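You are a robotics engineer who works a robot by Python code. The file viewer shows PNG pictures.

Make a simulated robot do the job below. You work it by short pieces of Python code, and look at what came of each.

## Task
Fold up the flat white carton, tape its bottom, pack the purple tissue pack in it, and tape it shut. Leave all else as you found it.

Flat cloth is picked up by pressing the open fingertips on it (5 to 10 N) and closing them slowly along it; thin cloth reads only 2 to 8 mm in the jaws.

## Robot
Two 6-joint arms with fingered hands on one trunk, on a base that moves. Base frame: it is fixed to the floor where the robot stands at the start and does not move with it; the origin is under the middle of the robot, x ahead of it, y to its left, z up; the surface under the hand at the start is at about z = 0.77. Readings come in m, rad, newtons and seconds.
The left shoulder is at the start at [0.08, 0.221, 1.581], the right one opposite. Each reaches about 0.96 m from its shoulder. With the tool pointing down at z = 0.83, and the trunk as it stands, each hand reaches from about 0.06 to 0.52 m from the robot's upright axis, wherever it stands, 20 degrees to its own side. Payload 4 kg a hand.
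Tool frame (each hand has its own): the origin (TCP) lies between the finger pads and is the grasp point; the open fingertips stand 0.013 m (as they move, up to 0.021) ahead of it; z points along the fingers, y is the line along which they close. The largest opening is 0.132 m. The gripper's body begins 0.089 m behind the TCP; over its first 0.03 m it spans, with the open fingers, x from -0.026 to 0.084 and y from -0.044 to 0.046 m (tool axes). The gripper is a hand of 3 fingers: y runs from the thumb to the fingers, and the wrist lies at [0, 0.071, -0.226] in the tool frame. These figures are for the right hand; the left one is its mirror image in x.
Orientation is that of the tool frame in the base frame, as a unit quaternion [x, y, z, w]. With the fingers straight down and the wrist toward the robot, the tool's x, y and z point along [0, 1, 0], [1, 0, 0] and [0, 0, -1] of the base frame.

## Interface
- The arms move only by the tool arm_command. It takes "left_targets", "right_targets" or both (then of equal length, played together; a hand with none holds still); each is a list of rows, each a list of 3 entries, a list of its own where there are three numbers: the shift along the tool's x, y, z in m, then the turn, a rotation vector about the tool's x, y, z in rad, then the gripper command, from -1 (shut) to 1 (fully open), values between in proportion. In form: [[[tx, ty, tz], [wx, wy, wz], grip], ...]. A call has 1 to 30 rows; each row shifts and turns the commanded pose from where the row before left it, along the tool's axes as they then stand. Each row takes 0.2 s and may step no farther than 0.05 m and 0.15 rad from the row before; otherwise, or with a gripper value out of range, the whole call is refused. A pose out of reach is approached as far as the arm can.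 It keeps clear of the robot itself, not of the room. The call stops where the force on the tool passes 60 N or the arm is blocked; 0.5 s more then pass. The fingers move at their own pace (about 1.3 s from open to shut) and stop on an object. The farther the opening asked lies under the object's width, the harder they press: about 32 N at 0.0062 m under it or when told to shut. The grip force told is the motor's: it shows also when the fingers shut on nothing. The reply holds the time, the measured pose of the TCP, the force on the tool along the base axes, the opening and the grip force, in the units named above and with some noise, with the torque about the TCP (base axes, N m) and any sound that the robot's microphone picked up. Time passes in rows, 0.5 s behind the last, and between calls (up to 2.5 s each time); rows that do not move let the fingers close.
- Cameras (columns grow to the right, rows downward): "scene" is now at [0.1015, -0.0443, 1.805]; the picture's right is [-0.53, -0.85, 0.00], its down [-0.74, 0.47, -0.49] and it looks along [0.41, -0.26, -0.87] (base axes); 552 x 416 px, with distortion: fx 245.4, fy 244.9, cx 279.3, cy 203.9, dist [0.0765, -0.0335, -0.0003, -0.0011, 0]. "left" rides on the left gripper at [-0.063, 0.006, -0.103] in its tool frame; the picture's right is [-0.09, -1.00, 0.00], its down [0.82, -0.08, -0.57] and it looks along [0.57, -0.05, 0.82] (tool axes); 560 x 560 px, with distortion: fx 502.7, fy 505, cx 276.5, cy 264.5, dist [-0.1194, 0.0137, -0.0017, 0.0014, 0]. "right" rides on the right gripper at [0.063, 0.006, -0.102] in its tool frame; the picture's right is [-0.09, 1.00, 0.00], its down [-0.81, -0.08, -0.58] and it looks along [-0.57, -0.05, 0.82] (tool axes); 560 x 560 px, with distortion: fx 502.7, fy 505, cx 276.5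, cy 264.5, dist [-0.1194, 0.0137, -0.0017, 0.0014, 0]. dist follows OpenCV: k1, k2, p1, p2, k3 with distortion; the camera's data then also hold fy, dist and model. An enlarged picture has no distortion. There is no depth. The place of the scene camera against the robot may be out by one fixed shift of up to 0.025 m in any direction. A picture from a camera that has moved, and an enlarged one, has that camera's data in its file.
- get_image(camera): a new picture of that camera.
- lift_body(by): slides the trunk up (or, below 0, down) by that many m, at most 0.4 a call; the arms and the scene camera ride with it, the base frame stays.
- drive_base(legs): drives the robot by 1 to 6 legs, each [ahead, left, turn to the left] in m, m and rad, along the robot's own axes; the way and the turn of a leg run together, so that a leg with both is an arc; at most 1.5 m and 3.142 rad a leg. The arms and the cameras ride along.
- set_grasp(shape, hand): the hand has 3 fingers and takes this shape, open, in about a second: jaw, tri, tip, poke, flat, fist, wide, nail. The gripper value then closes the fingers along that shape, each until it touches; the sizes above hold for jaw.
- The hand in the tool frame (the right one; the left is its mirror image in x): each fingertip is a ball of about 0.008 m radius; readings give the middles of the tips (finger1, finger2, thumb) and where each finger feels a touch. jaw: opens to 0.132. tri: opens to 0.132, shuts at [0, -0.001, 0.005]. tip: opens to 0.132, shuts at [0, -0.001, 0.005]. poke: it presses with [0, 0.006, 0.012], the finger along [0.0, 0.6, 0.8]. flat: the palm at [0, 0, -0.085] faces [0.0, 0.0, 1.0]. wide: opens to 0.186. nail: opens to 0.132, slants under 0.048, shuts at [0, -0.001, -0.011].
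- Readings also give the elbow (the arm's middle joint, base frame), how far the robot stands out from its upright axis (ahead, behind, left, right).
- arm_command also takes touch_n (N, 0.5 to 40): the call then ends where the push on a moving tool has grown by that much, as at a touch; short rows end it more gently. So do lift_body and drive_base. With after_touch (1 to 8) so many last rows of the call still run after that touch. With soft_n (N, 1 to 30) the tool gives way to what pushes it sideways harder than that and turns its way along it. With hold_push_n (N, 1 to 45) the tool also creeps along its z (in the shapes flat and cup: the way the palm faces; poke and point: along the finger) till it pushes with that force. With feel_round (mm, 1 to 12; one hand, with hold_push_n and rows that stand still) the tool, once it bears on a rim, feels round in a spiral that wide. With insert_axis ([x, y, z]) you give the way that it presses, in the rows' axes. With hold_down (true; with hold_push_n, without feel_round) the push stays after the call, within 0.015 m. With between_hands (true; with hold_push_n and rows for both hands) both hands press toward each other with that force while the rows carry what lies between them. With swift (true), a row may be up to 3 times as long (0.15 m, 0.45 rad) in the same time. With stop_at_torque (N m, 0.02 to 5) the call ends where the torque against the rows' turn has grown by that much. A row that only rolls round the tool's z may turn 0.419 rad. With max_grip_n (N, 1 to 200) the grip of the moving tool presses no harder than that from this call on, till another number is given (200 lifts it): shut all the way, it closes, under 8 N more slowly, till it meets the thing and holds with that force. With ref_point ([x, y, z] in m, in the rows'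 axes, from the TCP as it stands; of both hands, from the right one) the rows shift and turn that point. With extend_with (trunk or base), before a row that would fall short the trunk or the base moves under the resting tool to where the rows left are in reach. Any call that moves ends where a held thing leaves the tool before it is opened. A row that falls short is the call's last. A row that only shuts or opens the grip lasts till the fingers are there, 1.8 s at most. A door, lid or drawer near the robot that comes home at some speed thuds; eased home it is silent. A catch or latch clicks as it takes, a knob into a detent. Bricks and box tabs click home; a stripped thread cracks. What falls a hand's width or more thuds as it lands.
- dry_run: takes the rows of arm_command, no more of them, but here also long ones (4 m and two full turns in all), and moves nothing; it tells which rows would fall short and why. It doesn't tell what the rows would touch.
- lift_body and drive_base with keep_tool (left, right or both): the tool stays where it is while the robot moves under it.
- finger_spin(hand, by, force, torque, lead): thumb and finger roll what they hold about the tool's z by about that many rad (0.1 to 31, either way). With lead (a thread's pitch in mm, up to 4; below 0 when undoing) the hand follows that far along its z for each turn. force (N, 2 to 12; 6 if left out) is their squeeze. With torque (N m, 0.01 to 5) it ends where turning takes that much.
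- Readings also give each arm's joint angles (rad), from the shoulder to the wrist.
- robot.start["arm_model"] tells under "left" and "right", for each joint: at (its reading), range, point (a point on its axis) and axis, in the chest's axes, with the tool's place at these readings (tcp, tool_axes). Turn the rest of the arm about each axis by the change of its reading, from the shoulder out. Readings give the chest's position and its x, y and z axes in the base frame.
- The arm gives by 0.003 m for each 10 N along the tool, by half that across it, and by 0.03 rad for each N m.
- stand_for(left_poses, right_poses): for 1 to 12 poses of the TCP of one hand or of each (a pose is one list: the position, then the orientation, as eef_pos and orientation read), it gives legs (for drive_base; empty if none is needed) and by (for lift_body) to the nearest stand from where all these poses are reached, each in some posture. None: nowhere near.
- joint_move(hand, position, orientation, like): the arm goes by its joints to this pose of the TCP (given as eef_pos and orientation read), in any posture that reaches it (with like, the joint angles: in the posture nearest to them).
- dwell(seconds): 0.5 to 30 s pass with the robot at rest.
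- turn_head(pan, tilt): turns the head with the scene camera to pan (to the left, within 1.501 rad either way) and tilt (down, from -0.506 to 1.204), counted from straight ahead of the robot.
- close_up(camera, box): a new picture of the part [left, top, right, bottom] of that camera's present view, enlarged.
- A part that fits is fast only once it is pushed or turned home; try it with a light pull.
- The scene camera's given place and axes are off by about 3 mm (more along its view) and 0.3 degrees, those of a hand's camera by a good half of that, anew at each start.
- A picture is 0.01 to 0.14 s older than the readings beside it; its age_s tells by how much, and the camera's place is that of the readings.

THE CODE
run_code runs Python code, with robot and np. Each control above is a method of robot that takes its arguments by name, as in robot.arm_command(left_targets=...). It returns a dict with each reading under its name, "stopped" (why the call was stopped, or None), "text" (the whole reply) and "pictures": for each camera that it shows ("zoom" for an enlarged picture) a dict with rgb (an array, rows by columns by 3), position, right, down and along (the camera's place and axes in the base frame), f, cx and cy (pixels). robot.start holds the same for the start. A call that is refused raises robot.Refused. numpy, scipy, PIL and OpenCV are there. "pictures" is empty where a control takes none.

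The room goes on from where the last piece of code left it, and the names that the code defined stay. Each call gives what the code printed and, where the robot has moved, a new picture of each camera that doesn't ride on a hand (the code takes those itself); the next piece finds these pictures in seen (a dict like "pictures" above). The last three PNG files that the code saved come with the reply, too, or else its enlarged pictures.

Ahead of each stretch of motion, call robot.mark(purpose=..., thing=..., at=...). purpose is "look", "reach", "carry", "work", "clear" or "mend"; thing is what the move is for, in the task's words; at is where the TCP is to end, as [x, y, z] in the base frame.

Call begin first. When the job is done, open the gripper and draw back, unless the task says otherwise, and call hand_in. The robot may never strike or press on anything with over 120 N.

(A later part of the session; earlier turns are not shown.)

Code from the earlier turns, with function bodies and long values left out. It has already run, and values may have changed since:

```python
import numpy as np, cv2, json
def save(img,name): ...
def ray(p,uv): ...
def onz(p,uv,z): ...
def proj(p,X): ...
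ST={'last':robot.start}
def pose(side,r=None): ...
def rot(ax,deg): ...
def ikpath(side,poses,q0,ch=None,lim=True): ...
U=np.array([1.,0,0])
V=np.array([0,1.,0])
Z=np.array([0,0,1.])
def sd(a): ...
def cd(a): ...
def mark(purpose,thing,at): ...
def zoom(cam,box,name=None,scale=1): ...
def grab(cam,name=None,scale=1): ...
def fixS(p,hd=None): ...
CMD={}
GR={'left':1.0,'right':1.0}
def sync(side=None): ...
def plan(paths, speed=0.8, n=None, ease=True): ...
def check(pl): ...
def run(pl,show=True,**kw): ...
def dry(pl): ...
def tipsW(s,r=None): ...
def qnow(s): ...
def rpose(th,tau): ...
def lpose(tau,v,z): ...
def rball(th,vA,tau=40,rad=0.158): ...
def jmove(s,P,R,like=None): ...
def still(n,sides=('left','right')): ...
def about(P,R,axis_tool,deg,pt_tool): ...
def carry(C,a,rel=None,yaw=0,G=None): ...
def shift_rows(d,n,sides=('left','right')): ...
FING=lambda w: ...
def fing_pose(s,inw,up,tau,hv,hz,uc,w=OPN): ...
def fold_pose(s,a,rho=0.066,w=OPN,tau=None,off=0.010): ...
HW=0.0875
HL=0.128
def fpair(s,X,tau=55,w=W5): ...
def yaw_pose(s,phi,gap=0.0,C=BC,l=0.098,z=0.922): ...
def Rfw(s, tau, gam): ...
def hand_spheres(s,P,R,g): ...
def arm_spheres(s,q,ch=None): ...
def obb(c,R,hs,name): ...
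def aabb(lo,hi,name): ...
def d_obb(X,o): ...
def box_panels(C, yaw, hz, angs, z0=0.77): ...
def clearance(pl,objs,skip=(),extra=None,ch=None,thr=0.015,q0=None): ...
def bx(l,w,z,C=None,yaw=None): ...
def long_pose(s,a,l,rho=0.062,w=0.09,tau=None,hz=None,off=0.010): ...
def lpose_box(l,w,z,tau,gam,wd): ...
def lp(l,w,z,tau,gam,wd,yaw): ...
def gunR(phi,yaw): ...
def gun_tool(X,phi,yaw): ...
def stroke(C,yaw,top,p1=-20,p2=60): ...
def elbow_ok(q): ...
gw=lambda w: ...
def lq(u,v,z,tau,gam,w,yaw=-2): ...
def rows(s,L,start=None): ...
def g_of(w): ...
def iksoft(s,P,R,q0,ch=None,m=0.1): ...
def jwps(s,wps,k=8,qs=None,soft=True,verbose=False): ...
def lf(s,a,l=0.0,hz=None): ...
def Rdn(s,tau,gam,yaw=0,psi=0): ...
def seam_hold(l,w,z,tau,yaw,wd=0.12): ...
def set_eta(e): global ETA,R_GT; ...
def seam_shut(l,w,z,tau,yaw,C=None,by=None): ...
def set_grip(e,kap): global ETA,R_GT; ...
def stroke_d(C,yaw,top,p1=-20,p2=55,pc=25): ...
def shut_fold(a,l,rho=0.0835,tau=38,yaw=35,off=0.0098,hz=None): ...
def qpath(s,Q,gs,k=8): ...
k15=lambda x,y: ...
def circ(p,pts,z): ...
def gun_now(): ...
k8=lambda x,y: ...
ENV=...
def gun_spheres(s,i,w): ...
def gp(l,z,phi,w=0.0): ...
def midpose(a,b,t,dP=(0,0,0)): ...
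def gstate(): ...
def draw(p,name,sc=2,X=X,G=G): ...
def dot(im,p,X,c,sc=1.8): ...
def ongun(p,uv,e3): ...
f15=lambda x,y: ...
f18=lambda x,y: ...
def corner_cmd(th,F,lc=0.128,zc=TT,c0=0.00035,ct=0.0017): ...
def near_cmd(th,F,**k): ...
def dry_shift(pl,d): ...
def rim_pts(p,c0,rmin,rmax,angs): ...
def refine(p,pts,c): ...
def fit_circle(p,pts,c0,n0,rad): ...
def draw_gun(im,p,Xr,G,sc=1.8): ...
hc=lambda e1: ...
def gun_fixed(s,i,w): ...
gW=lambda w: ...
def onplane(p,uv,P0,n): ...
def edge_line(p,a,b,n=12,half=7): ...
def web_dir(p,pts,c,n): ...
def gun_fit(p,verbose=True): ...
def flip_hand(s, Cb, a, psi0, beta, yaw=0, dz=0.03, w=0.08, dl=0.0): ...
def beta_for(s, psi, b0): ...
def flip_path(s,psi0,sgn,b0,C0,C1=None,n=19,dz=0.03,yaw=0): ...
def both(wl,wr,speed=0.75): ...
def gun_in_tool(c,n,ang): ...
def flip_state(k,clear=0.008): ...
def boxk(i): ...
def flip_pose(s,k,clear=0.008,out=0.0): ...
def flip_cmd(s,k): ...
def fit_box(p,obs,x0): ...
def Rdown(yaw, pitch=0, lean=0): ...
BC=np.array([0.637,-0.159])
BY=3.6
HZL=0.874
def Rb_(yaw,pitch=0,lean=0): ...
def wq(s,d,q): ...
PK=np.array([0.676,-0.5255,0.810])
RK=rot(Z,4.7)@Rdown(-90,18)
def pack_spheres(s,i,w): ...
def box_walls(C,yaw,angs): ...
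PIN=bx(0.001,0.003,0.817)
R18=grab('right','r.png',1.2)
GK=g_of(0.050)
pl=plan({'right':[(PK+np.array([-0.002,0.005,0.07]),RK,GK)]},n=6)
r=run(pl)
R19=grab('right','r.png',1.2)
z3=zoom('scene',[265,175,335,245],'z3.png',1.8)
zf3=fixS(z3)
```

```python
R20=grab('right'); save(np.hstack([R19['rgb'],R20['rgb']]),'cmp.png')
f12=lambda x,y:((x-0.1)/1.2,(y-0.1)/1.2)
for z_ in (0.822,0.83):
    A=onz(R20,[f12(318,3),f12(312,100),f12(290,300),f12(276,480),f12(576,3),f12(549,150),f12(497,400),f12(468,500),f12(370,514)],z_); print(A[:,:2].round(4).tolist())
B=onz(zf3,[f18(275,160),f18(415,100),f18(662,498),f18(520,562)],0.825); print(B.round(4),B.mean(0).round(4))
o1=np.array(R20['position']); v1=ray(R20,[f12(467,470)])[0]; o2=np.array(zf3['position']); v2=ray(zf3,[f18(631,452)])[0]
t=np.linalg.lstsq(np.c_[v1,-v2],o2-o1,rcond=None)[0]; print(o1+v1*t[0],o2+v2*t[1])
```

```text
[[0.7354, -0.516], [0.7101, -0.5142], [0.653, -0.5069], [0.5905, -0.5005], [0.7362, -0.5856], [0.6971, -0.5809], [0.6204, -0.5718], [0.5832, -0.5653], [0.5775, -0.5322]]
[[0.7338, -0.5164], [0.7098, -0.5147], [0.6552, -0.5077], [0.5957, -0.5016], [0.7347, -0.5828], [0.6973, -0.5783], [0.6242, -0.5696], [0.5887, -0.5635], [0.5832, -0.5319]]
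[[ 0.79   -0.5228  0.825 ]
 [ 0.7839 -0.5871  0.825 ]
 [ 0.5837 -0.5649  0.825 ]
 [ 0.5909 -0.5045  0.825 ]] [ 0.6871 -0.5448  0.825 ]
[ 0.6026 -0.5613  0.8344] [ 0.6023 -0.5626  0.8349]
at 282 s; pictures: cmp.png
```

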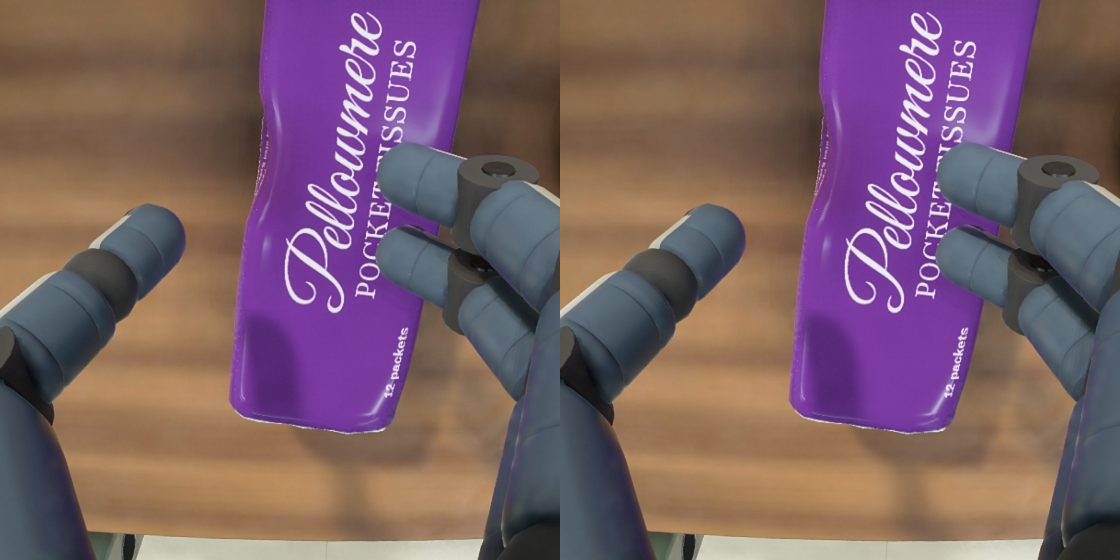

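```python
PK=np.array([0.684,-0.5435,0.806]); RK=rot(Z,-5.8)@Rdown(-90,18)
sync('right')
pl=plan({'right':[(PK+np.array([-0.004,0.003,0.055]),RK,g_of(0.096)),(PK,RK,g_of(0.094))]},n=7)
pl={'right':[(p,r_,g_of(0.096)) for p,r_,g in [pl['right'][0]]*1+pl['right']]}
mark('mend','purple tissue pack: grip it again',PK)
r=run(pl,show=False)
GK=g_of(0.047)
r=run({'right':[(PK,RK,GK)]*3},max_grip_n=14)
print([l for l in r['text'].split('\n') if l.startswith('right_f') or l.startswith('right_t') or l.startswith('right_g')])
R20=grab('right','r.png',1.2)
```

```text
t=286.0 stopped: None | base [ 0.203 -0.158 -0.002] chest z 1.503
  left [ 0.5186 -0.0276  1.002 ] z [ 0.09 -0.08 -0.99] y [-0.99 -0.07 -0.09] F [ 0.8  0.2 -0.5] M [0.01 0.   0.01] w 0.0517 g 0.0 q [-0.5  -0.59  2.42 -0.37 -1.12 -2.51]
  right [ 0.6829 -0.5445  0.8083] z [ 0.3  -0.03 -0.95] y [-0.1  -0.99  0.  ] F [-0.4 -0.5 -0.3] M [-0.02 -0.01 -0.05] w 0.042 g 2.7 q [ 0.61  0.09  1.26 -2.4   1.52 -2.3 ]
   ['left_mean force: [0.04, -0.3, 0.14]', 'right_mean force: [0.15, -0.07, -0.07]']
   err right [-1.1 -1.   2.3] mm [-0.   0.3 -0.1]
['right_gripper_width: 0.042', 'right_finger_force: 2.7', 'right_fingertips: [[0.0121, 0.029, 0.0053], [-0.0117, 0.0293, 0.0052], [0.0, -0.029, 0.004]]']
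at 286 s; pictures: scene, r.png
```

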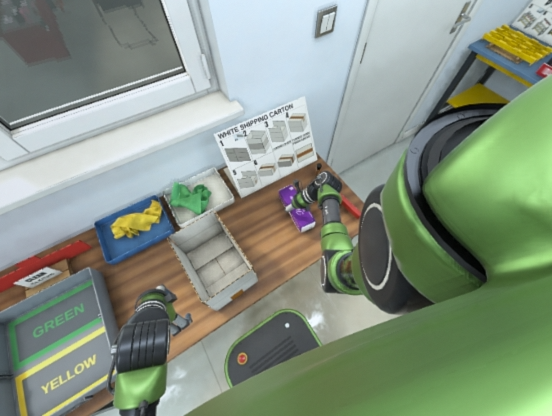

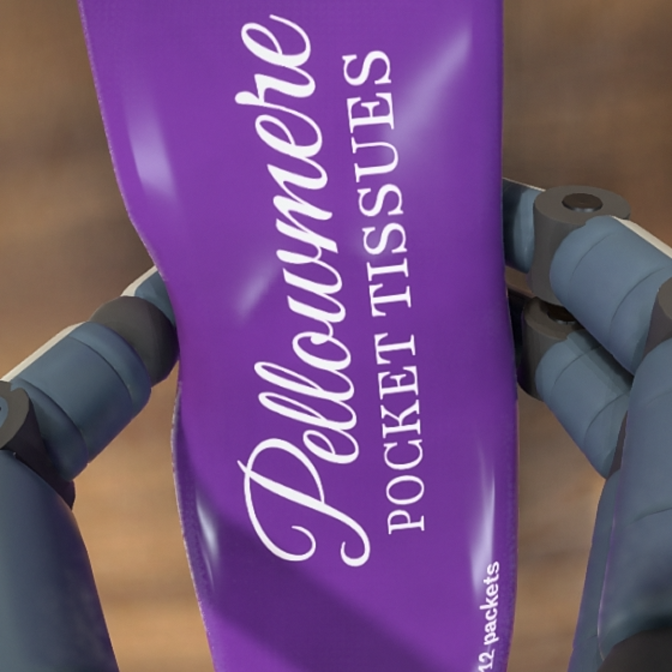

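```python
sync('right'); P_,R_=CMD['right']; GK=g_of(0.041); GR['right']=GK
pl=plan({'right':[(P_+np.array([-0.002,0.006,0.06]),R_,GK)]},n=6)
pl={'right':[(P_,R_,GK)]*2+pl['right']}
mark('carry','purple tissue pack: into the carton',PIN)
r=run(pl)
print([l for l in r['text'].split('\n') if l.startswith('right_f') or l.startswith('right_t') or l.startswith('right_g')])
R21=grab('right','r.png',1.2)
z3=zoom('scene',[265,175,335,245],'z3.png',1.8); zf3=fixS(z3)
```

```text
t=288.4 stopped: None | base [ 0.203 -0.158 -0.002] chest z 1.503
  left [ 0.5186 -0.0276  1.0019] z [ 0.09 -0.08 -0.99] y [-0.99 -0.07 -0.09] F [0.4 0.  0.1] M [-0.01  0.01 -0.01] w 0.0517 g 0.0 q [-0.5  -0.59  2.42 -0.37 -1.12 -2.51]
  right [ 0.6815 -0.538   0.8662] z [ 0.3  -0.03 -0.95] y [-0.1  -0.99  0.  ] F [ 0.9  0.6 -1.4] M [-0.   -0.02 -0.01] w 0.0393 g 2.2 q [ 0.6   0.04  1.51 -2.4   1.66 -2.16]
   err right [ 0.6  0.6 -2.1] mm [0. 0. 0.]
['right_gripper_width: 0.0393', 'right_finger_force: 2.2', 'right_fingertips: [[0.0118, 0.0288, 0.0059], [-0.012, 0.0286, 0.0063], [-0.0003, -0.0298, 0.0054]]']
at 289 s; pictures: scene, r.png, z3.png
```

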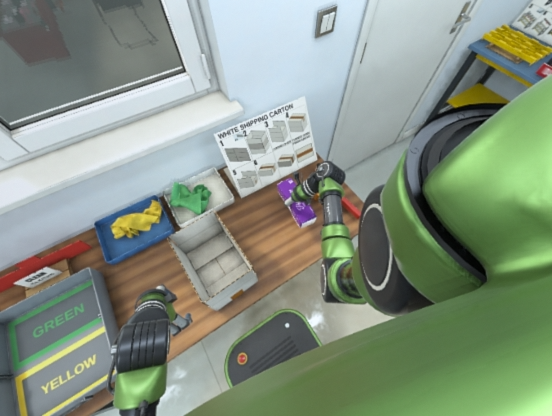

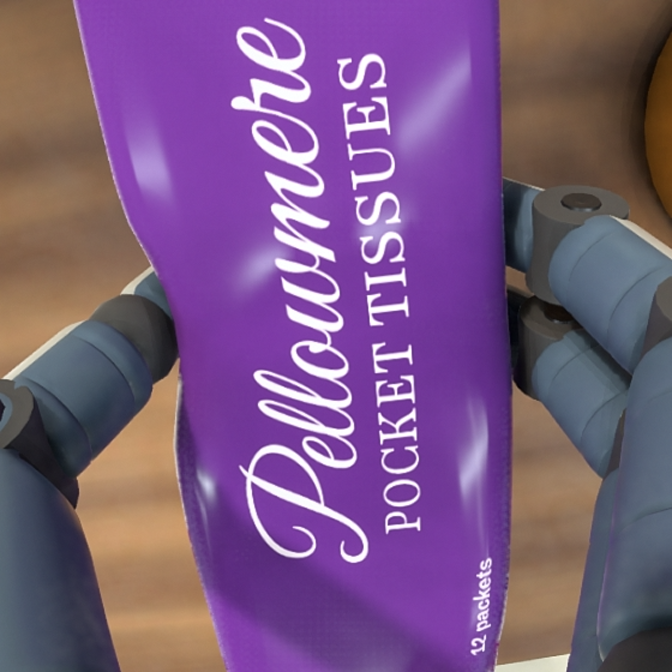

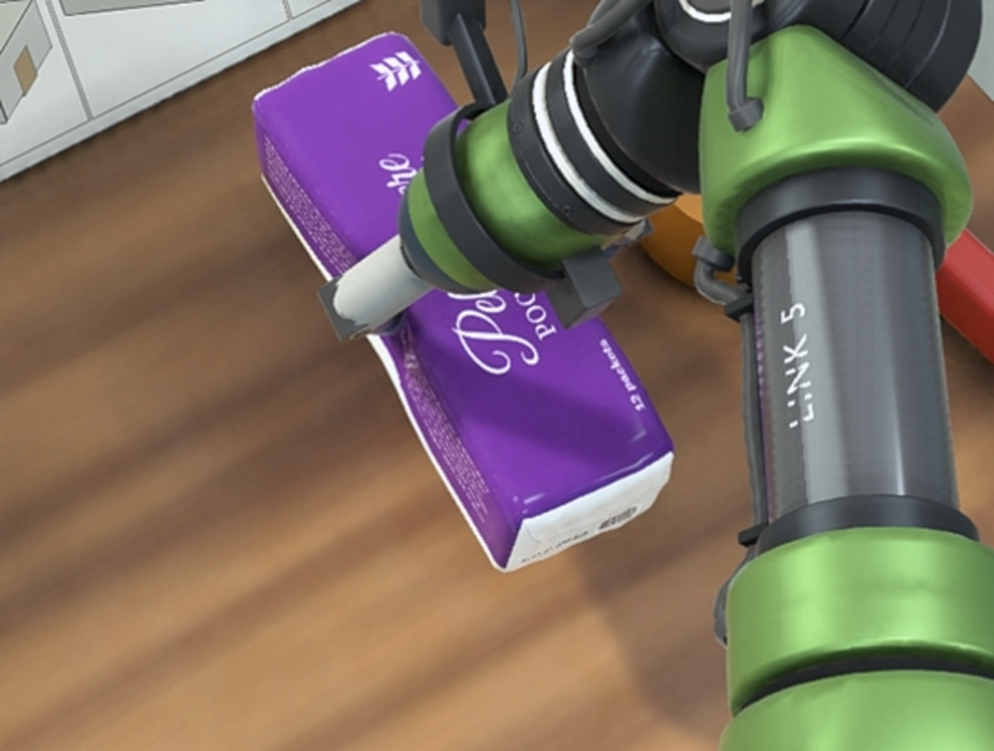

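```python
B=onz(zf3,[f18(253,98),f18(403,34),f18(673,452),f18(524,520)],0.825+0.058); print(B.round(4),B.mean(0).round(4)-pose('right')[0]); d=(B[0]-B[3])+(B[1]-B[2]); print(np.degrees(np.arctan2(d[1],d[0])))
RIN=rot(Z,BY)@Rdown(-90,18); PIN=bx(0.001,0.005,0.814)
wr=[(np.array([0.668,-0.45,0.975]),rot(Z,-3)@Rdown(-90,18),GK),(np.array([0.648,-0.30,1.02]),RIN,GK),(PIN+np.array([0,-0.015,0.203]),RIN,GK),(PIN+np.array([0,0,0.17]),RIN,GK)]
pl=plan({'right':wr},speed=0.65); check(pl)
pk_rel=(RK.T@np.array([0,0,-0.006]),RK.T@rot(Z,-5.8))
clearance(pl,ENV+box_walls(BC,BY,[0,0,0,0]),extra=pack_spheres,thr=0.02)
r=run(pl)
R21=grab('right','r.png',1.2)
z2=zoom('scene',[155,190,275,305],'z2.png',1.8); zf2=fixS(z2)
```

```text
[[ 0.787  -0.5108  0.883 ]
 [ 0.781  -0.5763  0.883 ]
 [ 0.578  -0.5563  0.883 ]
 [ 0.5847 -0.4961  0.883 ]] [0.0012 0.0031 0.0168]
-4.898749005428581
 check right n 17 maxerr 0.0002 minmargin 0.21 maxdq 0.11 end q [-0.47 -0.12  2.01 -2.6   1.35 -1.25]
   clr arms (0.0857, 16, 'palm', 'palm')
   clr ('right', 'pk', 'Fflap') (0.0164, 16)
   clr ('right', 'pk', 'Nflap') (0.0184, 16)
t=293.0 stopped: None | base [ 0.203 -0.158 -0.002] chest z 1.500
  left [ 0.5185 -0.0269  1.0019] z [ 0.09 -0.08 -0.99] y [-0.99 -0.07 -0.09] F [ 0.4  0.  -0.4] M [-0.02  0.02  0.01] w 0.0517 g 0.0 q [-0.5  -0.59  2.42 -0.37 -1.12 -2.51]
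  right [ 0.6366 -0.1535  0.9833] z [ 0.31  0.02 -0.95] y [ 0.07 -1.    0.  ] F [-0.3 -0.3 -1.6] M [-0.01 -0.05  0.  ] w 0.0411 g 2.1 q [-0.48 -0.13  2.02 -2.62  1.35 -1.25]
   err right [-1.1  0.4 -0.7] mm [-0.2 -0.2  0.2]
at 293 s; pictures: scene, r.png, z2.png
```

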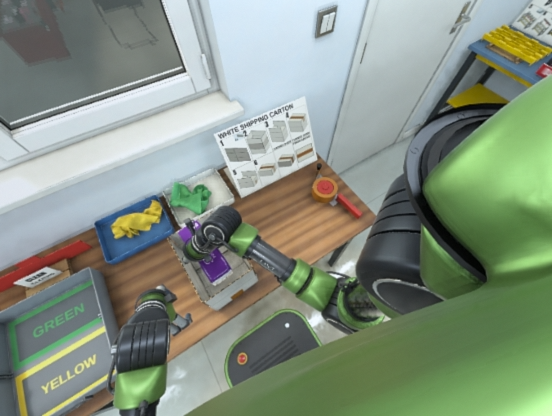

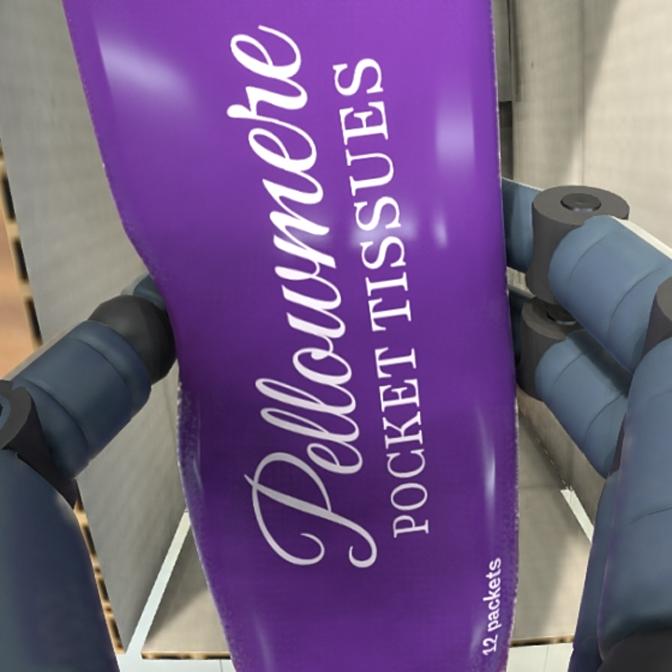

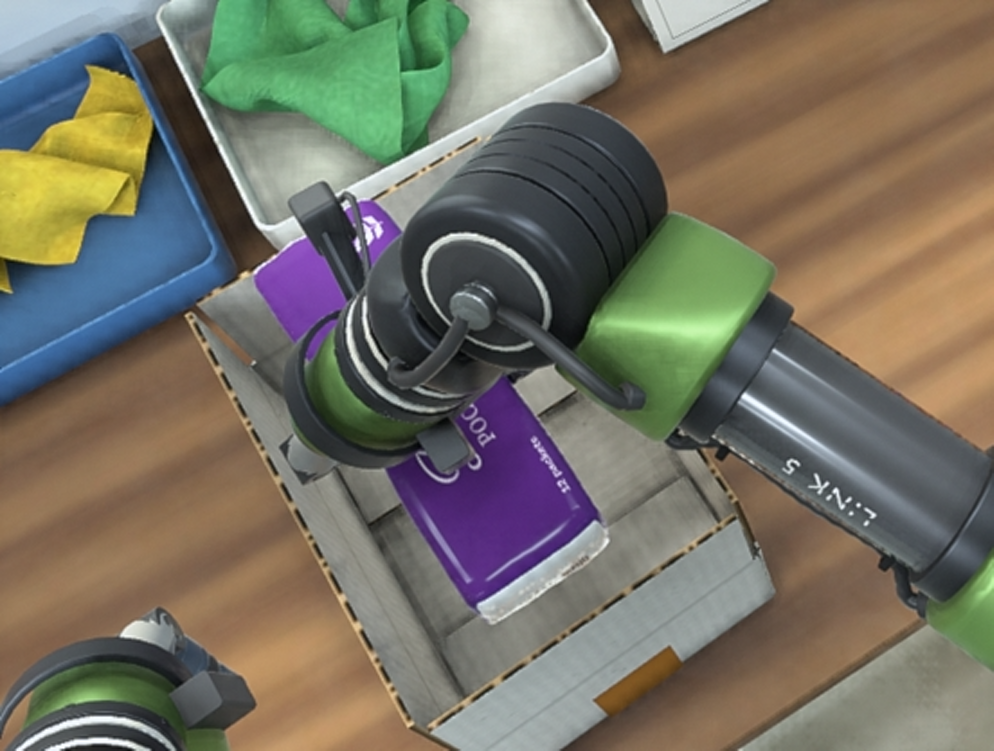

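```python
tob=lambda X:(np.array(X)-np.array([*BC,0]))@rot(Z,BY)
for z_ in (0.98,1.0): print(tob(onz(zf2,[f18(253,270),f18(372,200),f18(602,520),f18(478,605)],z_)).round(3).tolist())
print('box',tob(onz(zf2,[f18(187,314),f18(197,303),f18(480,138),f18(737,517),f18(430,730),f18(409,727)],0.959)).round(3).tolist())
o1=np.array(R21['position']); v1=ray(R21,[f12(491,648)])[0]; o2=np.array(zf2['position']); v2=ray(zf2,[f18(566,486)])[0]
t=np.linalg.lstsq(np.c_[v1,-v2],o2-o1,rcond=None)[0]; print(tob(o1+v1*t[0]),tob(o2+v2*t[1]))
```

```text
[[0.113, 0.047, 0.98], [0.114, -0.019, 0.98], [-0.097, -0.03, 0.98], [-0.097, 0.035, 0.98]]
[[0.101, 0.045, 1.0], [0.101, -0.019, 1.0], [-0.103, -0.03, 1.0], [-0.104, 0.033, 1.0]]
box [[0.123, 0.087, 0.959], [0.126, 0.08, 0.959], [0.126, -0.082, 0.959], [-0.127, -0.083, 0.959], [-0.126, 0.08, 0.959], [-0.119, 0.087, 0.959]]
[-0.0799 -0.0231  0.9974] [-0.0797 -0.0247  0.9975]
at 293 s; pictures: none, as the robot has not moved
```

```python
RIN=rot(Z,BY-1)@Rdown(-90,12); PIN=bx(0.003,0.004,0.815)
pl=plan({'right':[(PIN+np.array([0,0,0.10]),RIN,GK),(PIN+np.array([0,0,0.018]),RIN,GK)]},speed=0.6); check(pl)
clearance({'right':pl['right']+[(PIN,RIN,g_of(0.085))]},box_walls(BC,BY,[0,0,0,0]),thr=0.02)
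r=run(pl,show=False); print(r['stopped'],r['right_contact_force'])
r=run(plan({'right':[(PIN+np.array([0,0,-0.002]),RIN,GK)]},n=4,ease=False),touch_n=3)
R21=grab('right','r.png',1.2)
```

```text
check right n 8 maxerr 0.0002 minmargin 0.27 maxdq 0.08 end q [-0.44 -0.06  1.54 -2.49  1.09 -1.45]
   clr arms (0.0881, 0, 'palm', 'palm')
   clr ('right', 'wrist', 'Rflap') (0.0165, 8)
   clr ('right', 'thumb', 'Lwall') (0.0188, 8)
None [0.6, 0.0, -1.6]
t=296.9 stopped: stopped in row 4 (right hand): the force on the tool changed by as much as was asked; the commanded pose now lies on the row's line, as far along as the tool got | base [ 0.203 -0.158 -0.002] chest z 1.500
  left [ 0.5178 -0.027   1.0012] z [ 0.09 -0.08 -0.99] y [-0.99 -0.07 -0.09] F [0.3 0.7 0.4] M [0.04 0.03 0.01] w 0.0517 g 0.0 q [-0.5  -0.59  2.42 -0.37 -1.12 -2.51]
  right [ 0.6391 -0.1548  0.8144] z [ 0.21  0.01 -0.98] y [ 0.05 -1.   -0.  ] F [-0.  -0.3  0.5] M [ 0.02 -0.02 -0.01] w 0.0408 g 1.5 q [-0.45 -0.06  1.48 -2.48  1.03 -1.49]
   err right [-0.6 -0.   1.4] mm [ 0.1 -0.2  0.1]
at 298 s; pictures: scene, r.png
```

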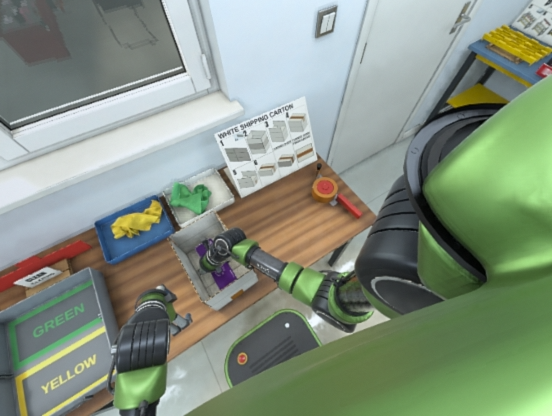

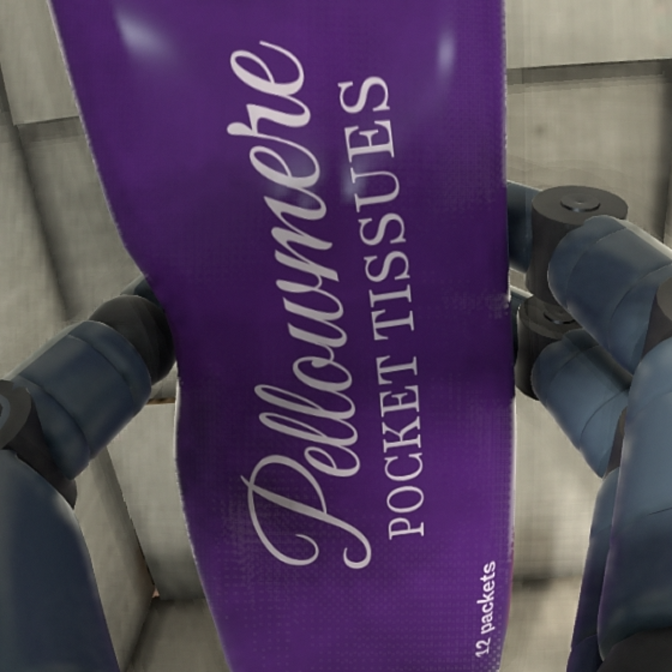

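```python
HZS=0.8725
def flap_frame(name,a):
    sgn={'N':-1,'F':1,'L':1,'R':-1}[name]; ax=U if name in 'NF' else V; dist=HL-0.002 if name in 'NF' else HW-0.002; hz=HZS if name in 'NF' else HZL
    o=sgn*ax; d=Z*cd(a)-o*sd(a); n=o*cd(a)+Z*sd(a); Rb=rot(Z,BY)
    return np.array([*BC,0])+Rb@(o*dist)+[0,0,hz],Rb@d,Rb@n,Rb@(V if name in 'NF' else U)
def on_flap(name,a,rho,t,R,tips,ref,gap=0.0,rad=0.0088):
    # ref: tool point that is to lie at (rho,t) of the flap; tips: tool points that may bear on it
    p0,d,n,e=flap_frame(name,a); h_=min((R@np.array(x))@n for x in tips); rf=R@np.array(ref)
    return p0+d*(rho-rf@d)+e*(t-rf@e)+n*(0.0015+rad+gap-h_)
SH=[(0.012,0.002,0.005),(-0.012,0.002,0.005),(0,-0.003,0.003)]
def poseF(a,gap=0.0):
    R=Rb_(-90,5*a/105,0); return (on_flap('F',a,0.071-0.006*a/105,-0.022,R,SH,SH[1],gap),R,-1)
def poseN(a,w,pitch,gap=0.0,rho=0.058):
    R=Rb_(180,pitch,2); t=w/2+0.008; tz=0.005-max(0,w-0.132)*0.25; F=[(0.012,t,tz),(-0.012,t,tz)]
    return (on_flap('N',a,rho,0.040,R,F,(0,t,tz),gap),R,g_of(w))
sync()
P_,R_=CMD['right']; up=lambda w,d:(w[0]+np.array(d),w[1],w[2])
GR['right']=g_of(0.082)
F0=poseF(0,0.007); N0=poseN(0,0.05,4,0.007)
wr=[(P_+np.array([0,0,0.07]),R_,g_of(0.082)),(bx(0.04,-0.01,0.975),Rb_(-90,8,0),g_of(0.04)),(bx(0.125,-0.02,0.995),F0[1],-1),up(F0,[0.004,0,0.022]),F0]
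wl=[(CMD['left'][0]+np.array([0,-0.01,0]),CMD['left'][1],g_of(0.05)),up(N0,[-0.002,0.025,0.062]),up(N0,[-0.001,0.002,0.04]),N0]
pl=both(wl,wr,speed=0.7); pl={s:[(CMD[s][0],CMD[s][1],GR[s])]*2+L for s,L in pl.items()}
WALLS=box_walls(BC,BY,[0,0,0,0]); check(pl); clearance(pl,ENV+WALLS,thr=0.012); dry(pl)
q0={s:ikpath(s,[(p,r_) for p,r_,g in pl[s]],qnow(s))[0][-1] for s in pl}
aa=[0,4,10,17,24,31,38,43,45]; fold1={'left':[poseN(a,0.05,4+6*a/45) for a in aa],'right':[poseF(a) for a in aa]}
aF=[53,61,69,77,85,93,100,105]; fold1['right']+=[poseF(a) for a in aF]; fold1['left']+=[fold1['left'][-1]]*len(aF)
angs=list(zip(aa+[45]*len(aF),aa+aF))
clearance(fold1,lambda i:box_walls(BC,BY,[0,0,*angs[i]]),q0=q0,thr=0.012)
dry({s:[pl[s][8],pl[s][-1]]+fold1[s] for s in pl})
```

```text
check left n 14 maxerr 0.0001 minmargin 0.15 maxdq 0.08 end q [-0.91 -0.33  2.08 -0.65 -1.34 -2.16]
 check right n 14 maxerr 0.0002 minmargin 0.32 maxdq 0.17 end q [-0.26  0.44  1.24 -2.46  1.53 -1.36]
   clr arms (0.0517, 5, 'thumb', 'palm')
   clr ('left', 'ftip', 'Nflap') (0.0077, 13)
   clr ('right', 'ftip', 'Fflap') (0.0077, 13)
   clr ('right', 'finger', 'Fflap') (0.0067, 13)
every row is in reach
left fingertips at the last pose, as now bent (base frame): [[0.438, -0.25, 0.931], [0.433, -0.273, 0.93], [0.503, -0.277, 0.937]]
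right fingertips at the last pose, as now bent (base frame): [[0.72, -0.416, 0.943], [0.697, -0.411, 0.943], [0.721, -0.356, 0.944]]
   clr ('left', 'finger', 'Nflap') (0.0079, 0)
   clr ('left', 'ftip', 'Nflap') (0.0007, 0)
   clr ('right', 'finger', 'Fflap') (-0.0003, 0)
   clr ('right', 'ftip', 'Fflap') (0.0007, 0)
   clr ('right', 'thumb', 'Fflap') (0.0113, 0)
   clr arms (0.0518, 16, 'thumb', 'palm')
   clr ('right', 'ttip', 'Fflap') (0.0035, 14)
every row is in reach
left fingertips at the last pose, as now bent (base frame): [[0.488, -0.261, 0.922], [0.483, -0.284, 0.921], [0.551, -0.288, 0.935]]
right fingertips at the last pose, as now bent (base frame): [[0.638, -0.398, 0.872], [0.615, -0.392, 0.87], [0.639, -0.337, 0.872]]
at 298 s; pictures: scene
```

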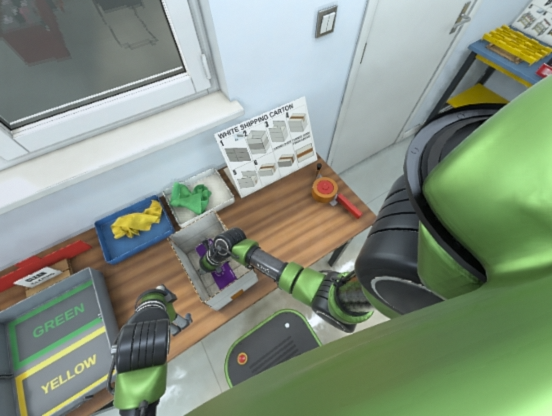

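```python
mark('reach','white carton: the short top flaps',F0[0])
r=run(pl,max_grip_n=8)
z2=zoom('scene',[155,190,275,305],'z2.png',1.8); zf2=fixS(z2)
R22=grab('right'); L22=grab('left'); save(np.hstack([L22['rgb'],R22['rgb']]),'cmp.png')
```

```text
t=301.9 stopped: None | base [ 0.203 -0.158 -0.002] chest z 1.502
  left [ 0.5248 -0.1274  0.9389] z [ 0.07  0.04 -1.  ] y [-1.   -0.06 -0.07] F [-1.   0.   0.2] M [-0.01  0.02  0.01] w 0.0517 g 0.0 q [-0.92 -0.34  2.08 -0.66 -1.33 -2.15]
  right [ 0.7926 -0.168   0.9488] z [-0. -0. -1.] y [ 0.06 -1.    0.  ] F [-0.2  0.4 -0.2] M [ 0.   -0.01  0.02] w 0.0 g 0.0 q [-0.27  0.43  1.25 -2.46  1.52 -1.35]
   err left [ 0.8 -1.2  1.1] mm [-0.1 -0.2 -0.1]
   err right [-0.6  1.2  0.3] mm [-0.2  0.1 -0. ]
at 302 s; pictures: scene, z2.png, cmp.png
```

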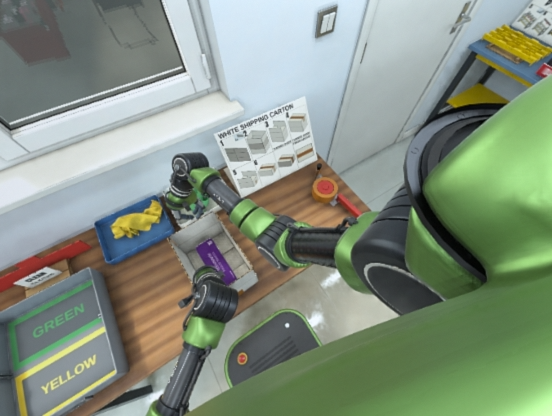

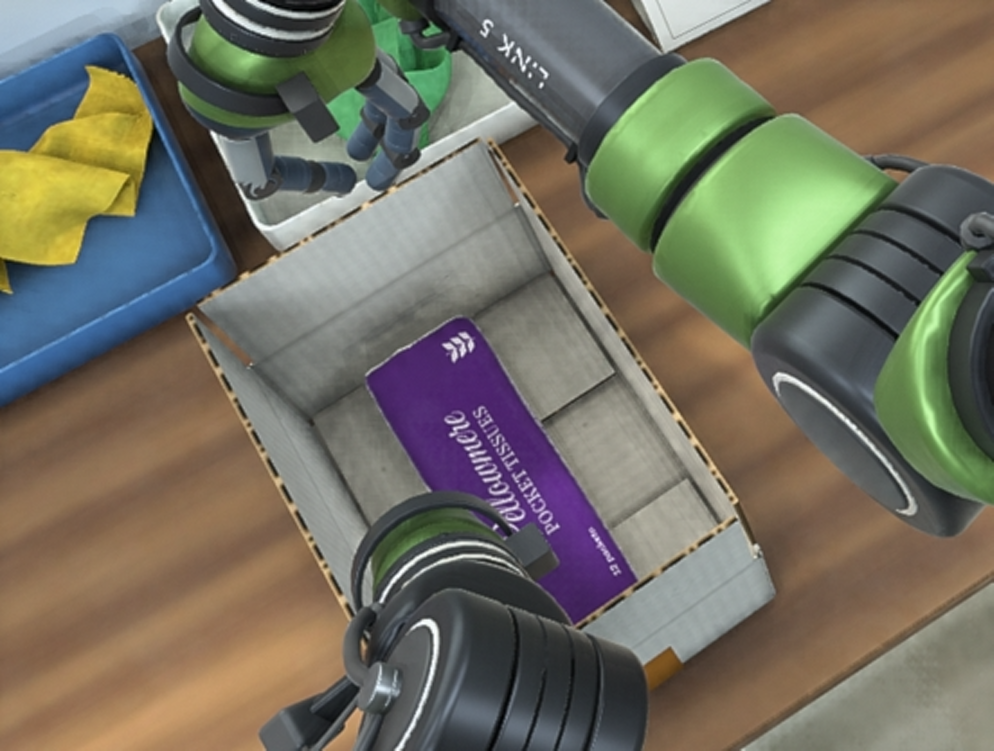

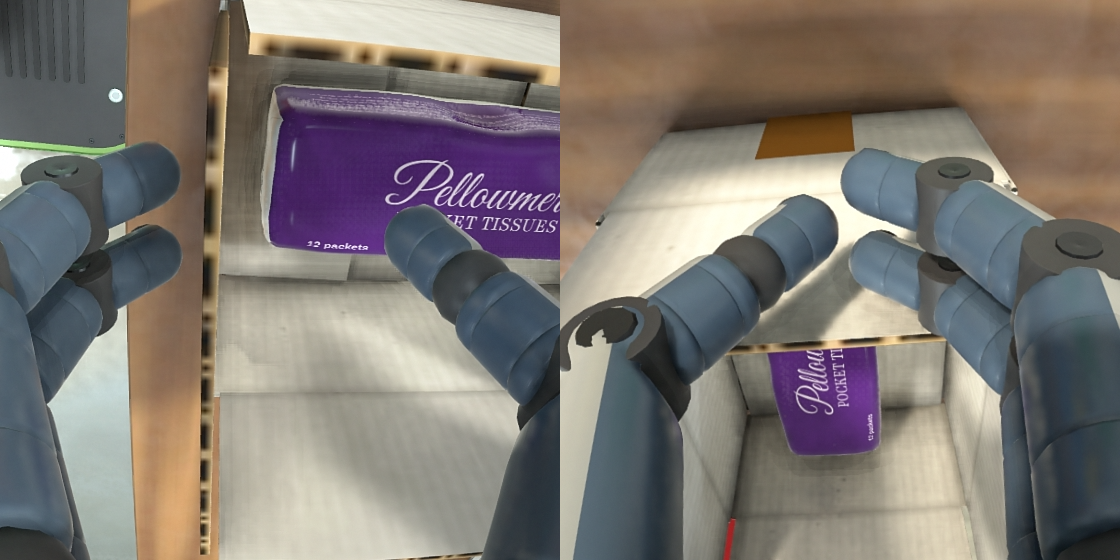

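```python
mark('work','white carton: fold in the short top flaps',fold1['right'][-1][0])
r=run(fold1)
z2=zoom('scene',[155,190,275,305],'z2.png',1.8); zf2=fixS(z2)
R22=grab('right'); L22=grab('left'); save(np.hstack([L22['rgb'],R22['rgb']]),'cmp.png')
```

```text
t=305.9 stopped: None | base [ 0.203 -0.158 -0.002] chest z 1.502
  left [ 0.573  -0.1241  0.9333] z [ 0.16  0.04 -0.99] y [-0.98 -0.05 -0.17] F [-2.4  0.9  1.7] M [ 0.04  0.13 -0.06] w 0.0508 g 0.0 q [-0.83 -0.29  2.01 -0.71 -1.2  -2.18]
  right [ 0.7103 -0.1744  0.8791] z [ 0.08  0.   -1.  ] y [ 0.06 -1.    0.  ] F [-0.5 -1.7  5.7] M [-0.01 -0.12 -0.03] w 0.0 g 8.3 q [-0.31  0.14  1.44 -2.48  1.36 -1.42]
   ['left_touch: [-, [0.0146, 0.0325, 0.0129], -]', 'right_touch: [[0.0112, 0.003, 0.0101], -, -]']
   err left [-0.8 -0.8  1.6] mm [-0.1  0.4 -0.2]
   err right [1.2 0.1 3.4] mm [-0.2  0.1 -0.1]
at 308 s; pictures: scene, z2.png, cmp.png
```

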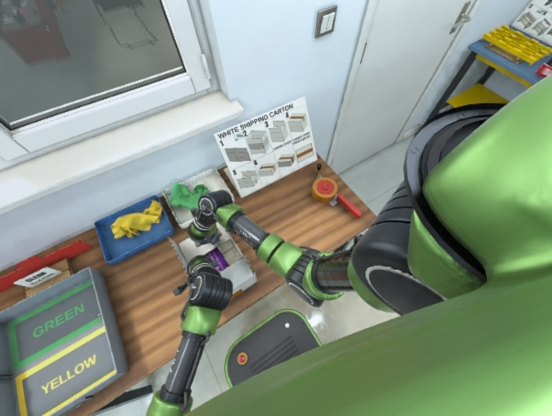

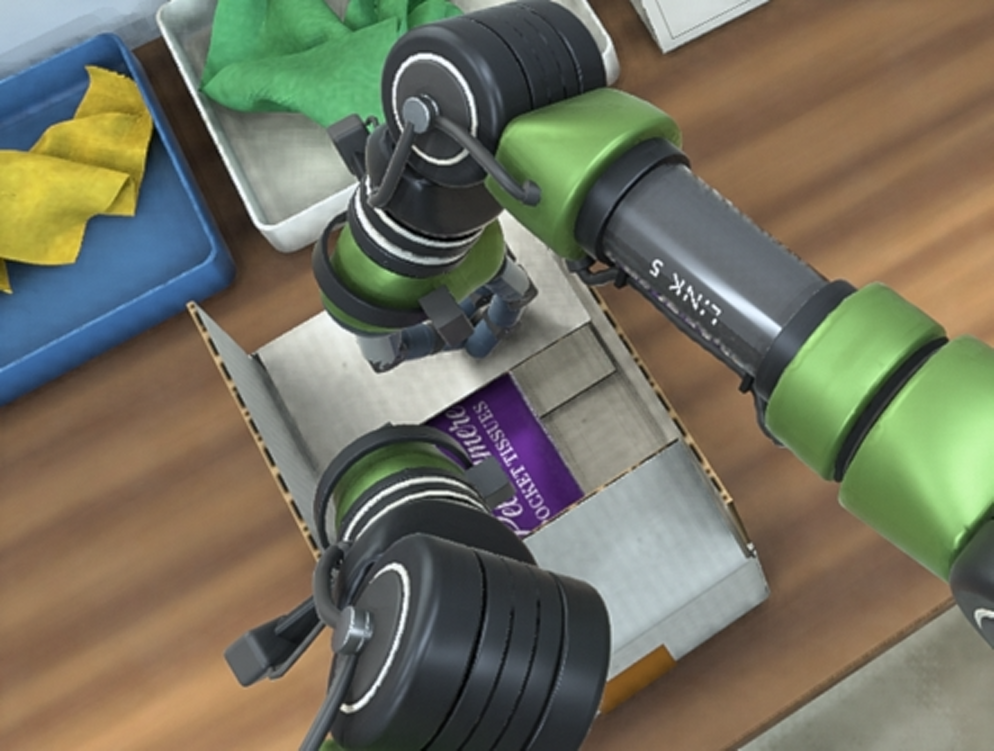

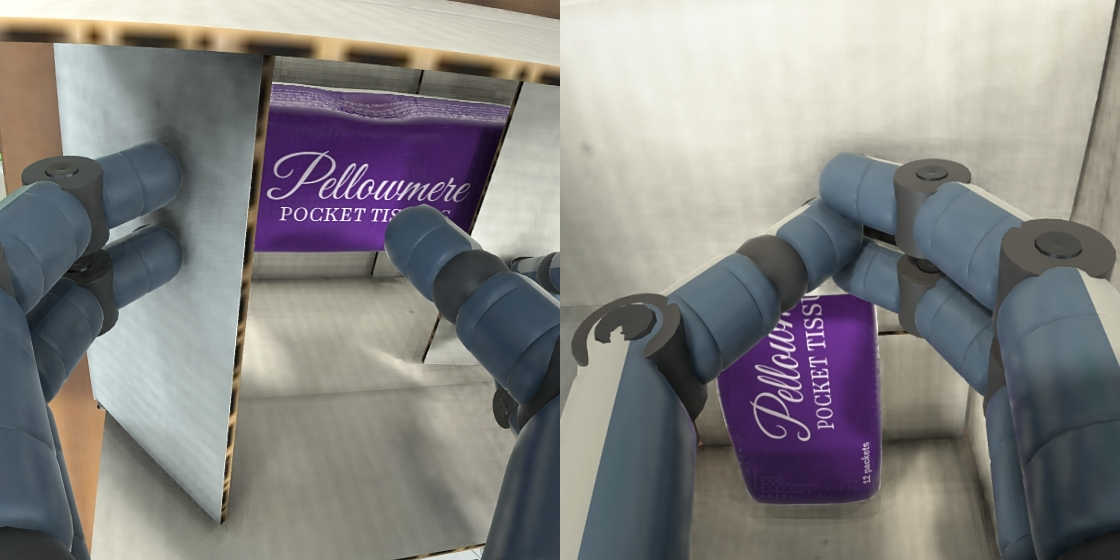

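```python
print('box',tob(onz(zf2,[f18(190,304),f18(735,505)],0.959)).round(4).tolist(), tob(onz(zf2,[f18(255,355),f18(752,555)],0.874)).round(4).tolist())
SHJ=[(0.012,0.007,0.005),(-0.012,0.007,0.005),(0,-0.008,0.004)]
def poseR(a,gap=0.0,l=-0.03):
    R=Rb_(-90,3,35); return (on_flap('R',a,0.076-0.008*min(a/45,1),l,R,SHJ,SHJ[2],gap),R,-1)
R0=poseR(0,0.008)
P_,R_=CMD['right']
wr=[(bx(0.078,-0.022,0.935),R_,-1),(bx(0.06,-0.04,0.99),Rb_(-90,5,12),-1),(bx(0.01,-0.105,0.985),Rb_(-90,3,28),-1),up(R0,[0.003,-0.006,0.012]),R0]
pl=plan({'right':wr},speed=0.7); check(pl); clearance(pl,ENV+box_walls(BC,BY,[0,0,45,None]),thr=0.012); dry(pl)
mark('reach','white carton: the right long top flap',R0[0])
r=run(pl)
z2=zoom('scene',[155,190,275,305],'z2.png',1.8); zf2=fixS(z2)
L22=grab('left','l.png',1.2)
```

```text
box [[0.1276, 0.0829, 0.959], [-0.1215, -0.0852, 0.959]] [[0.1296, 0.0788, 0.874], [-0.1246, -0.0841, 0.874]]
 check right n 11 maxerr 0.0001 minmargin 0.15 maxdq 0.11 end q [ 0.24 -0.09  1.67 -1.84  1.83 -1.67]
   clr ('left', 'ftip', 'Nflap') (0.0018, 10)
   clr arms (0.0535, 1, 'wrist', 'forearm')
   clr ('right', 'thumb', 'Rflap') (0.0108, 10)
every row is in reach
right fingertips at the last pose, as now bent (base frame): [[0.525, -0.438, 0.943], [0.502, -0.433, 0.943], [0.514, -0.431, 0.948]]
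t=313.4 stopped: None | base [ 0.203 -0.158 -0.002] chest z 1.502
  left [ 0.574  -0.1229  0.9328] z [ 0.17  0.04 -0.99] y [-0.98 -0.06 -0.17] F [-1.4  0.4  2.5] M [-0.01  0.08  0.01] w 0.0515 g 0.1 q [-0.83 -0.29  2.01 -0.71 -1.2  -2.17]
  right [ 0.6143 -0.2742  0.95  ] z [ 0.01  0.57 -0.82] y [ 0.05 -0.82 -0.57] F [0.2 0.2 0.4] M [0.   0.03 0.03] w 0.0 g 8.1 q [ 0.24 -0.1   1.69 -1.84  1.83 -1.67]
   ['left_touch: [-, [0.0117, 0.0282, 0.0105], -]']
   err right [ 0.3 -0.9  1.3] mm [-0.1  0.1  0.1]
at 315 s; pictures: scene, z2.png, l.png
```

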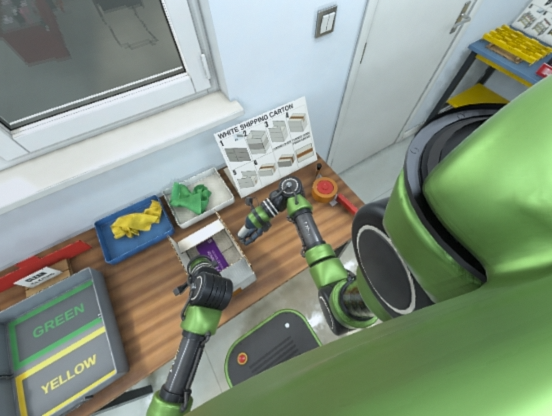

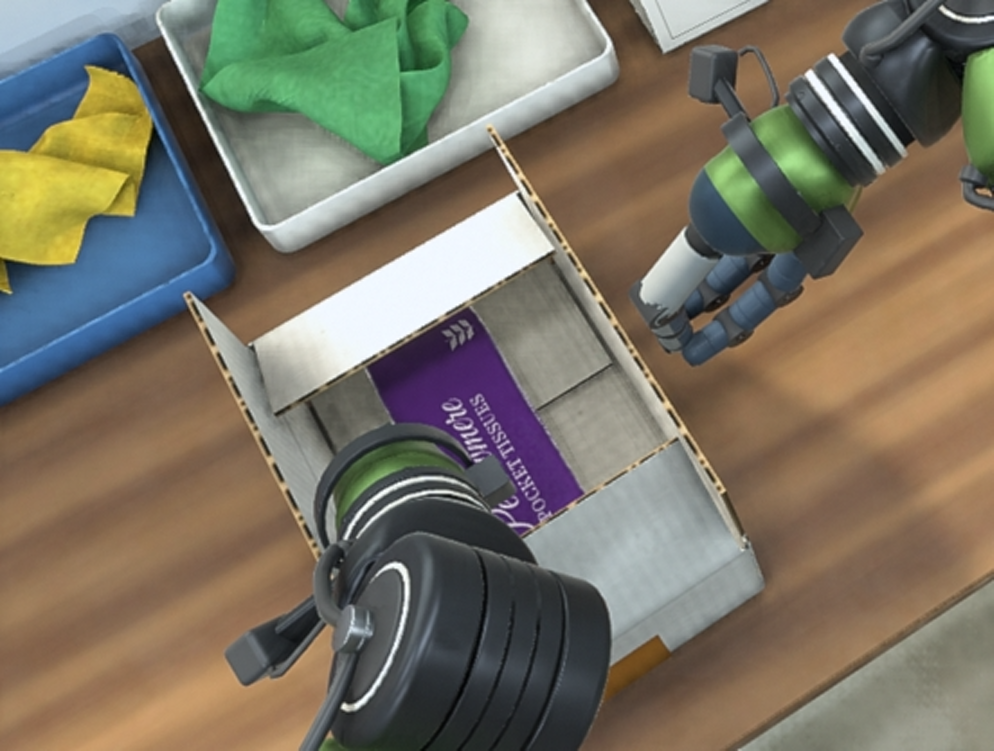

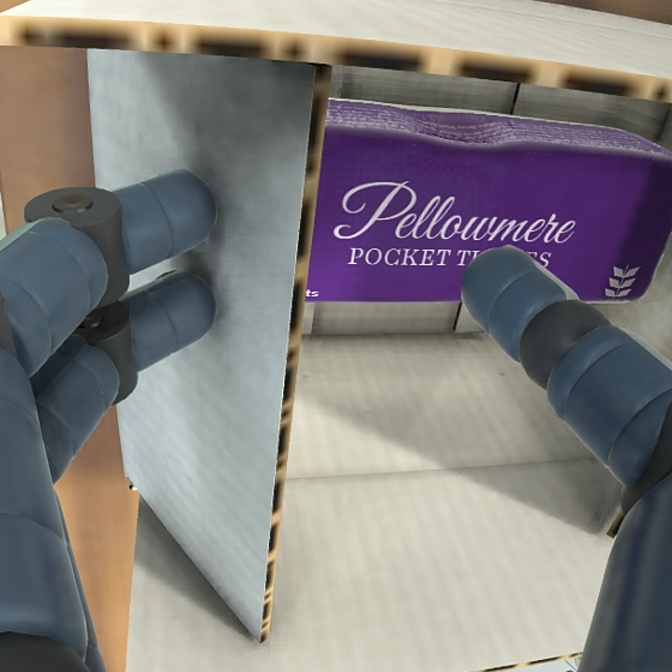

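```python
A=onz(zf2,[f18(188,294),f18(490,127),f18(725,495)],0.9595); print(tob(A).round(4).tolist())
c=(A[0]+A[2])/2; d=A[1]-A[2]; d2=A[0]-A[1]; print(c,np.degrees(np.arctan2(d[1],d[0])),np.degrees(np.arctan2(-d2[0],d2[1])))
BC=np.array([c[0]-0.0025,c[1]+0.0005]); BY=float((np.degrees(np.arctan2(d[1],d[0]))*0.6+0.4*np.degrees(np.arctan2(-d2[0],d2[1])))); print(BC,BY)
def flap_angle(p,name,uv):
    best=None
    for a in np.arange(-30,130,0.5):
        p0,d,n,e=flap_frame(name,a); X=p0+d*0.0855+np.array([0.0025,0,0]); ab=proj(p,[X-e*0.08,X+e*0.08]); t=(ab[1]-ab[0])/np.linalg.norm(ab[1]-ab[0]); q=np.array(uv)-ab[0]
        err=abs(q[0]*t[1]-q[1]*t[0]); 
        if err<1.0: print(a,round(err,1),end=' | ')
    print()
flap_angle(zf2,'F',f18(415,332)); flap_angle(zf2,'N',f18(610,482))
print(tob(tipsW('left')).round(4))
```

```text
[[0.133, 0.0812, 0.9595], [0.1279, -0.09, 0.9595], [-0.1147, -0.0841, 0.9595]]
[ 0.6462 -0.1599  0.9595] 2.21317166498248 1.8736655233287902
[ 0.6437 -0.1594] 2.077369208321004
54.0 0.9 | 54.5 0.2 | 55.0 0.5 | 
32.0 0.7 | 32.5 0.1 | 33.0 0.4 | 33.5 0.9 | 109.0 0.6 | 109.5 0.1 | 110.0 0.4 | 110.5 0.8 | 
[[-0.1014  0.0507  0.9224]
 [-0.1     0.0266  0.9211]
 [-0.0339  0.0402  0.9346]]
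at 315 s; pictures: none, as the robot has not moved
```

```python
def tipon(name,a,rho,t=0.040,gap=0.0):
    p0,d,n,e=flap_frame(name,a); return p0+d*rho+e*t+n*(0.0103+gap)
def span_pose(Xf,Xt,lean=2):
    y=(Xf-Xt)/np.linalg.norm(Xf-Xt); w=np.linalg.norm(Xf-Xt)-0.016; pitch=np.degrees(np.arcsin(-y[2])); R=Rb_(180,pitch,lean)
    tz=0.005-max(0,w-0.132)*0.2; return ((Xf+Xt)/2-R[:,2]*tz,R,g_of(w))
sync('left'); seq=[]
for a,span,pit in ((38,0.078,10),(39,0.092,10),(41,0.107,10),(43,0.122,10),(45,0.137,10),(47,0.151,9.5),(50,0.162,8.5),(55,0.167,5.5)):
    Xf=tipon('N',a,0.056); seq.append((span_pose(Xf,Xf+rot(Z,BY)@np.array([cd(pit),0,sd(pit)])*span),a,54.5))
for aN,aF in ((60,55),(66,62),(73,71),(81,80),(88,88),(94,94),(98,98),(100,100)):
    seq.append((span_pose(tipon('N',aN,0.057),tipon('F',aF,0.059)),aN,aF))
pl={'left':[s_[0] for s_ in seq]}
print([(np.round(tob(p),3).tolist(),round((g+1)/2*0.132,3)) for p,r_,g in pl['left']])
check(pl); clearance(pl,lambda i:box_walls(BC,BY,[0,0,seq[i][1],seq[i][2]]),thr=0.010); dry(pl)
```

```text
[([-0.062, 0.04, 0.935], 0.062), ([-0.054, 0.04, 0.935], 0.076), ([-0.045, 0.04, 0.936], 0.091), ([-0.036, 0.04, 0.936], 0.106), ([-0.027, 0.04, 0.936], 0.121), ([-0.018, 0.04, 0.935], 0.135), ([-0.01, 0.04, 0.931], 0.146), ([-0.003, 0.04, 0.922], 0.151), ([0.001, 0.04, 0.914], 0.149), ([0.0, 0.04, 0.91], 0.141), ([-0.001, 0.04, 0.905], 0.132), ([-0.001, 0.04, 0.897], 0.125), ([-0.001, 0.04, 0.89], 0.121), ([-0.001, 0.04, 0.884], 0.119), ([-0.001, 0.04, 0.88], 0.118), ([-0.001, 0.04, 0.878], 0.118)]
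 check left n 16 maxerr 0.0002 minmargin 0.55 maxdq 0.06 end q [-0.59 -0.08  1.7  -0.47 -1.08 -2.42]
   clr ('left', 'ftip', 'Nflap') (-0.0017, 7)
   clr arms (0.0876, 15, 'palm', 'thumb')
   clr ('left', 'finger', 'Nflap') (0.0091, 7)
   clr ('left', 'ttip', 'Fflap') (-0.0001, 8)
   clr ('left', 'thumb', 'Fflap') (0.0043, 8)
every row is in reach
left fingertips at the last pose, as now bent (base frame): [[0.554, -0.276, 0.873], [0.548, -0.299, 0.872], [0.617, -0.304, 0.873]]
at 317 s; pictures: scene
```

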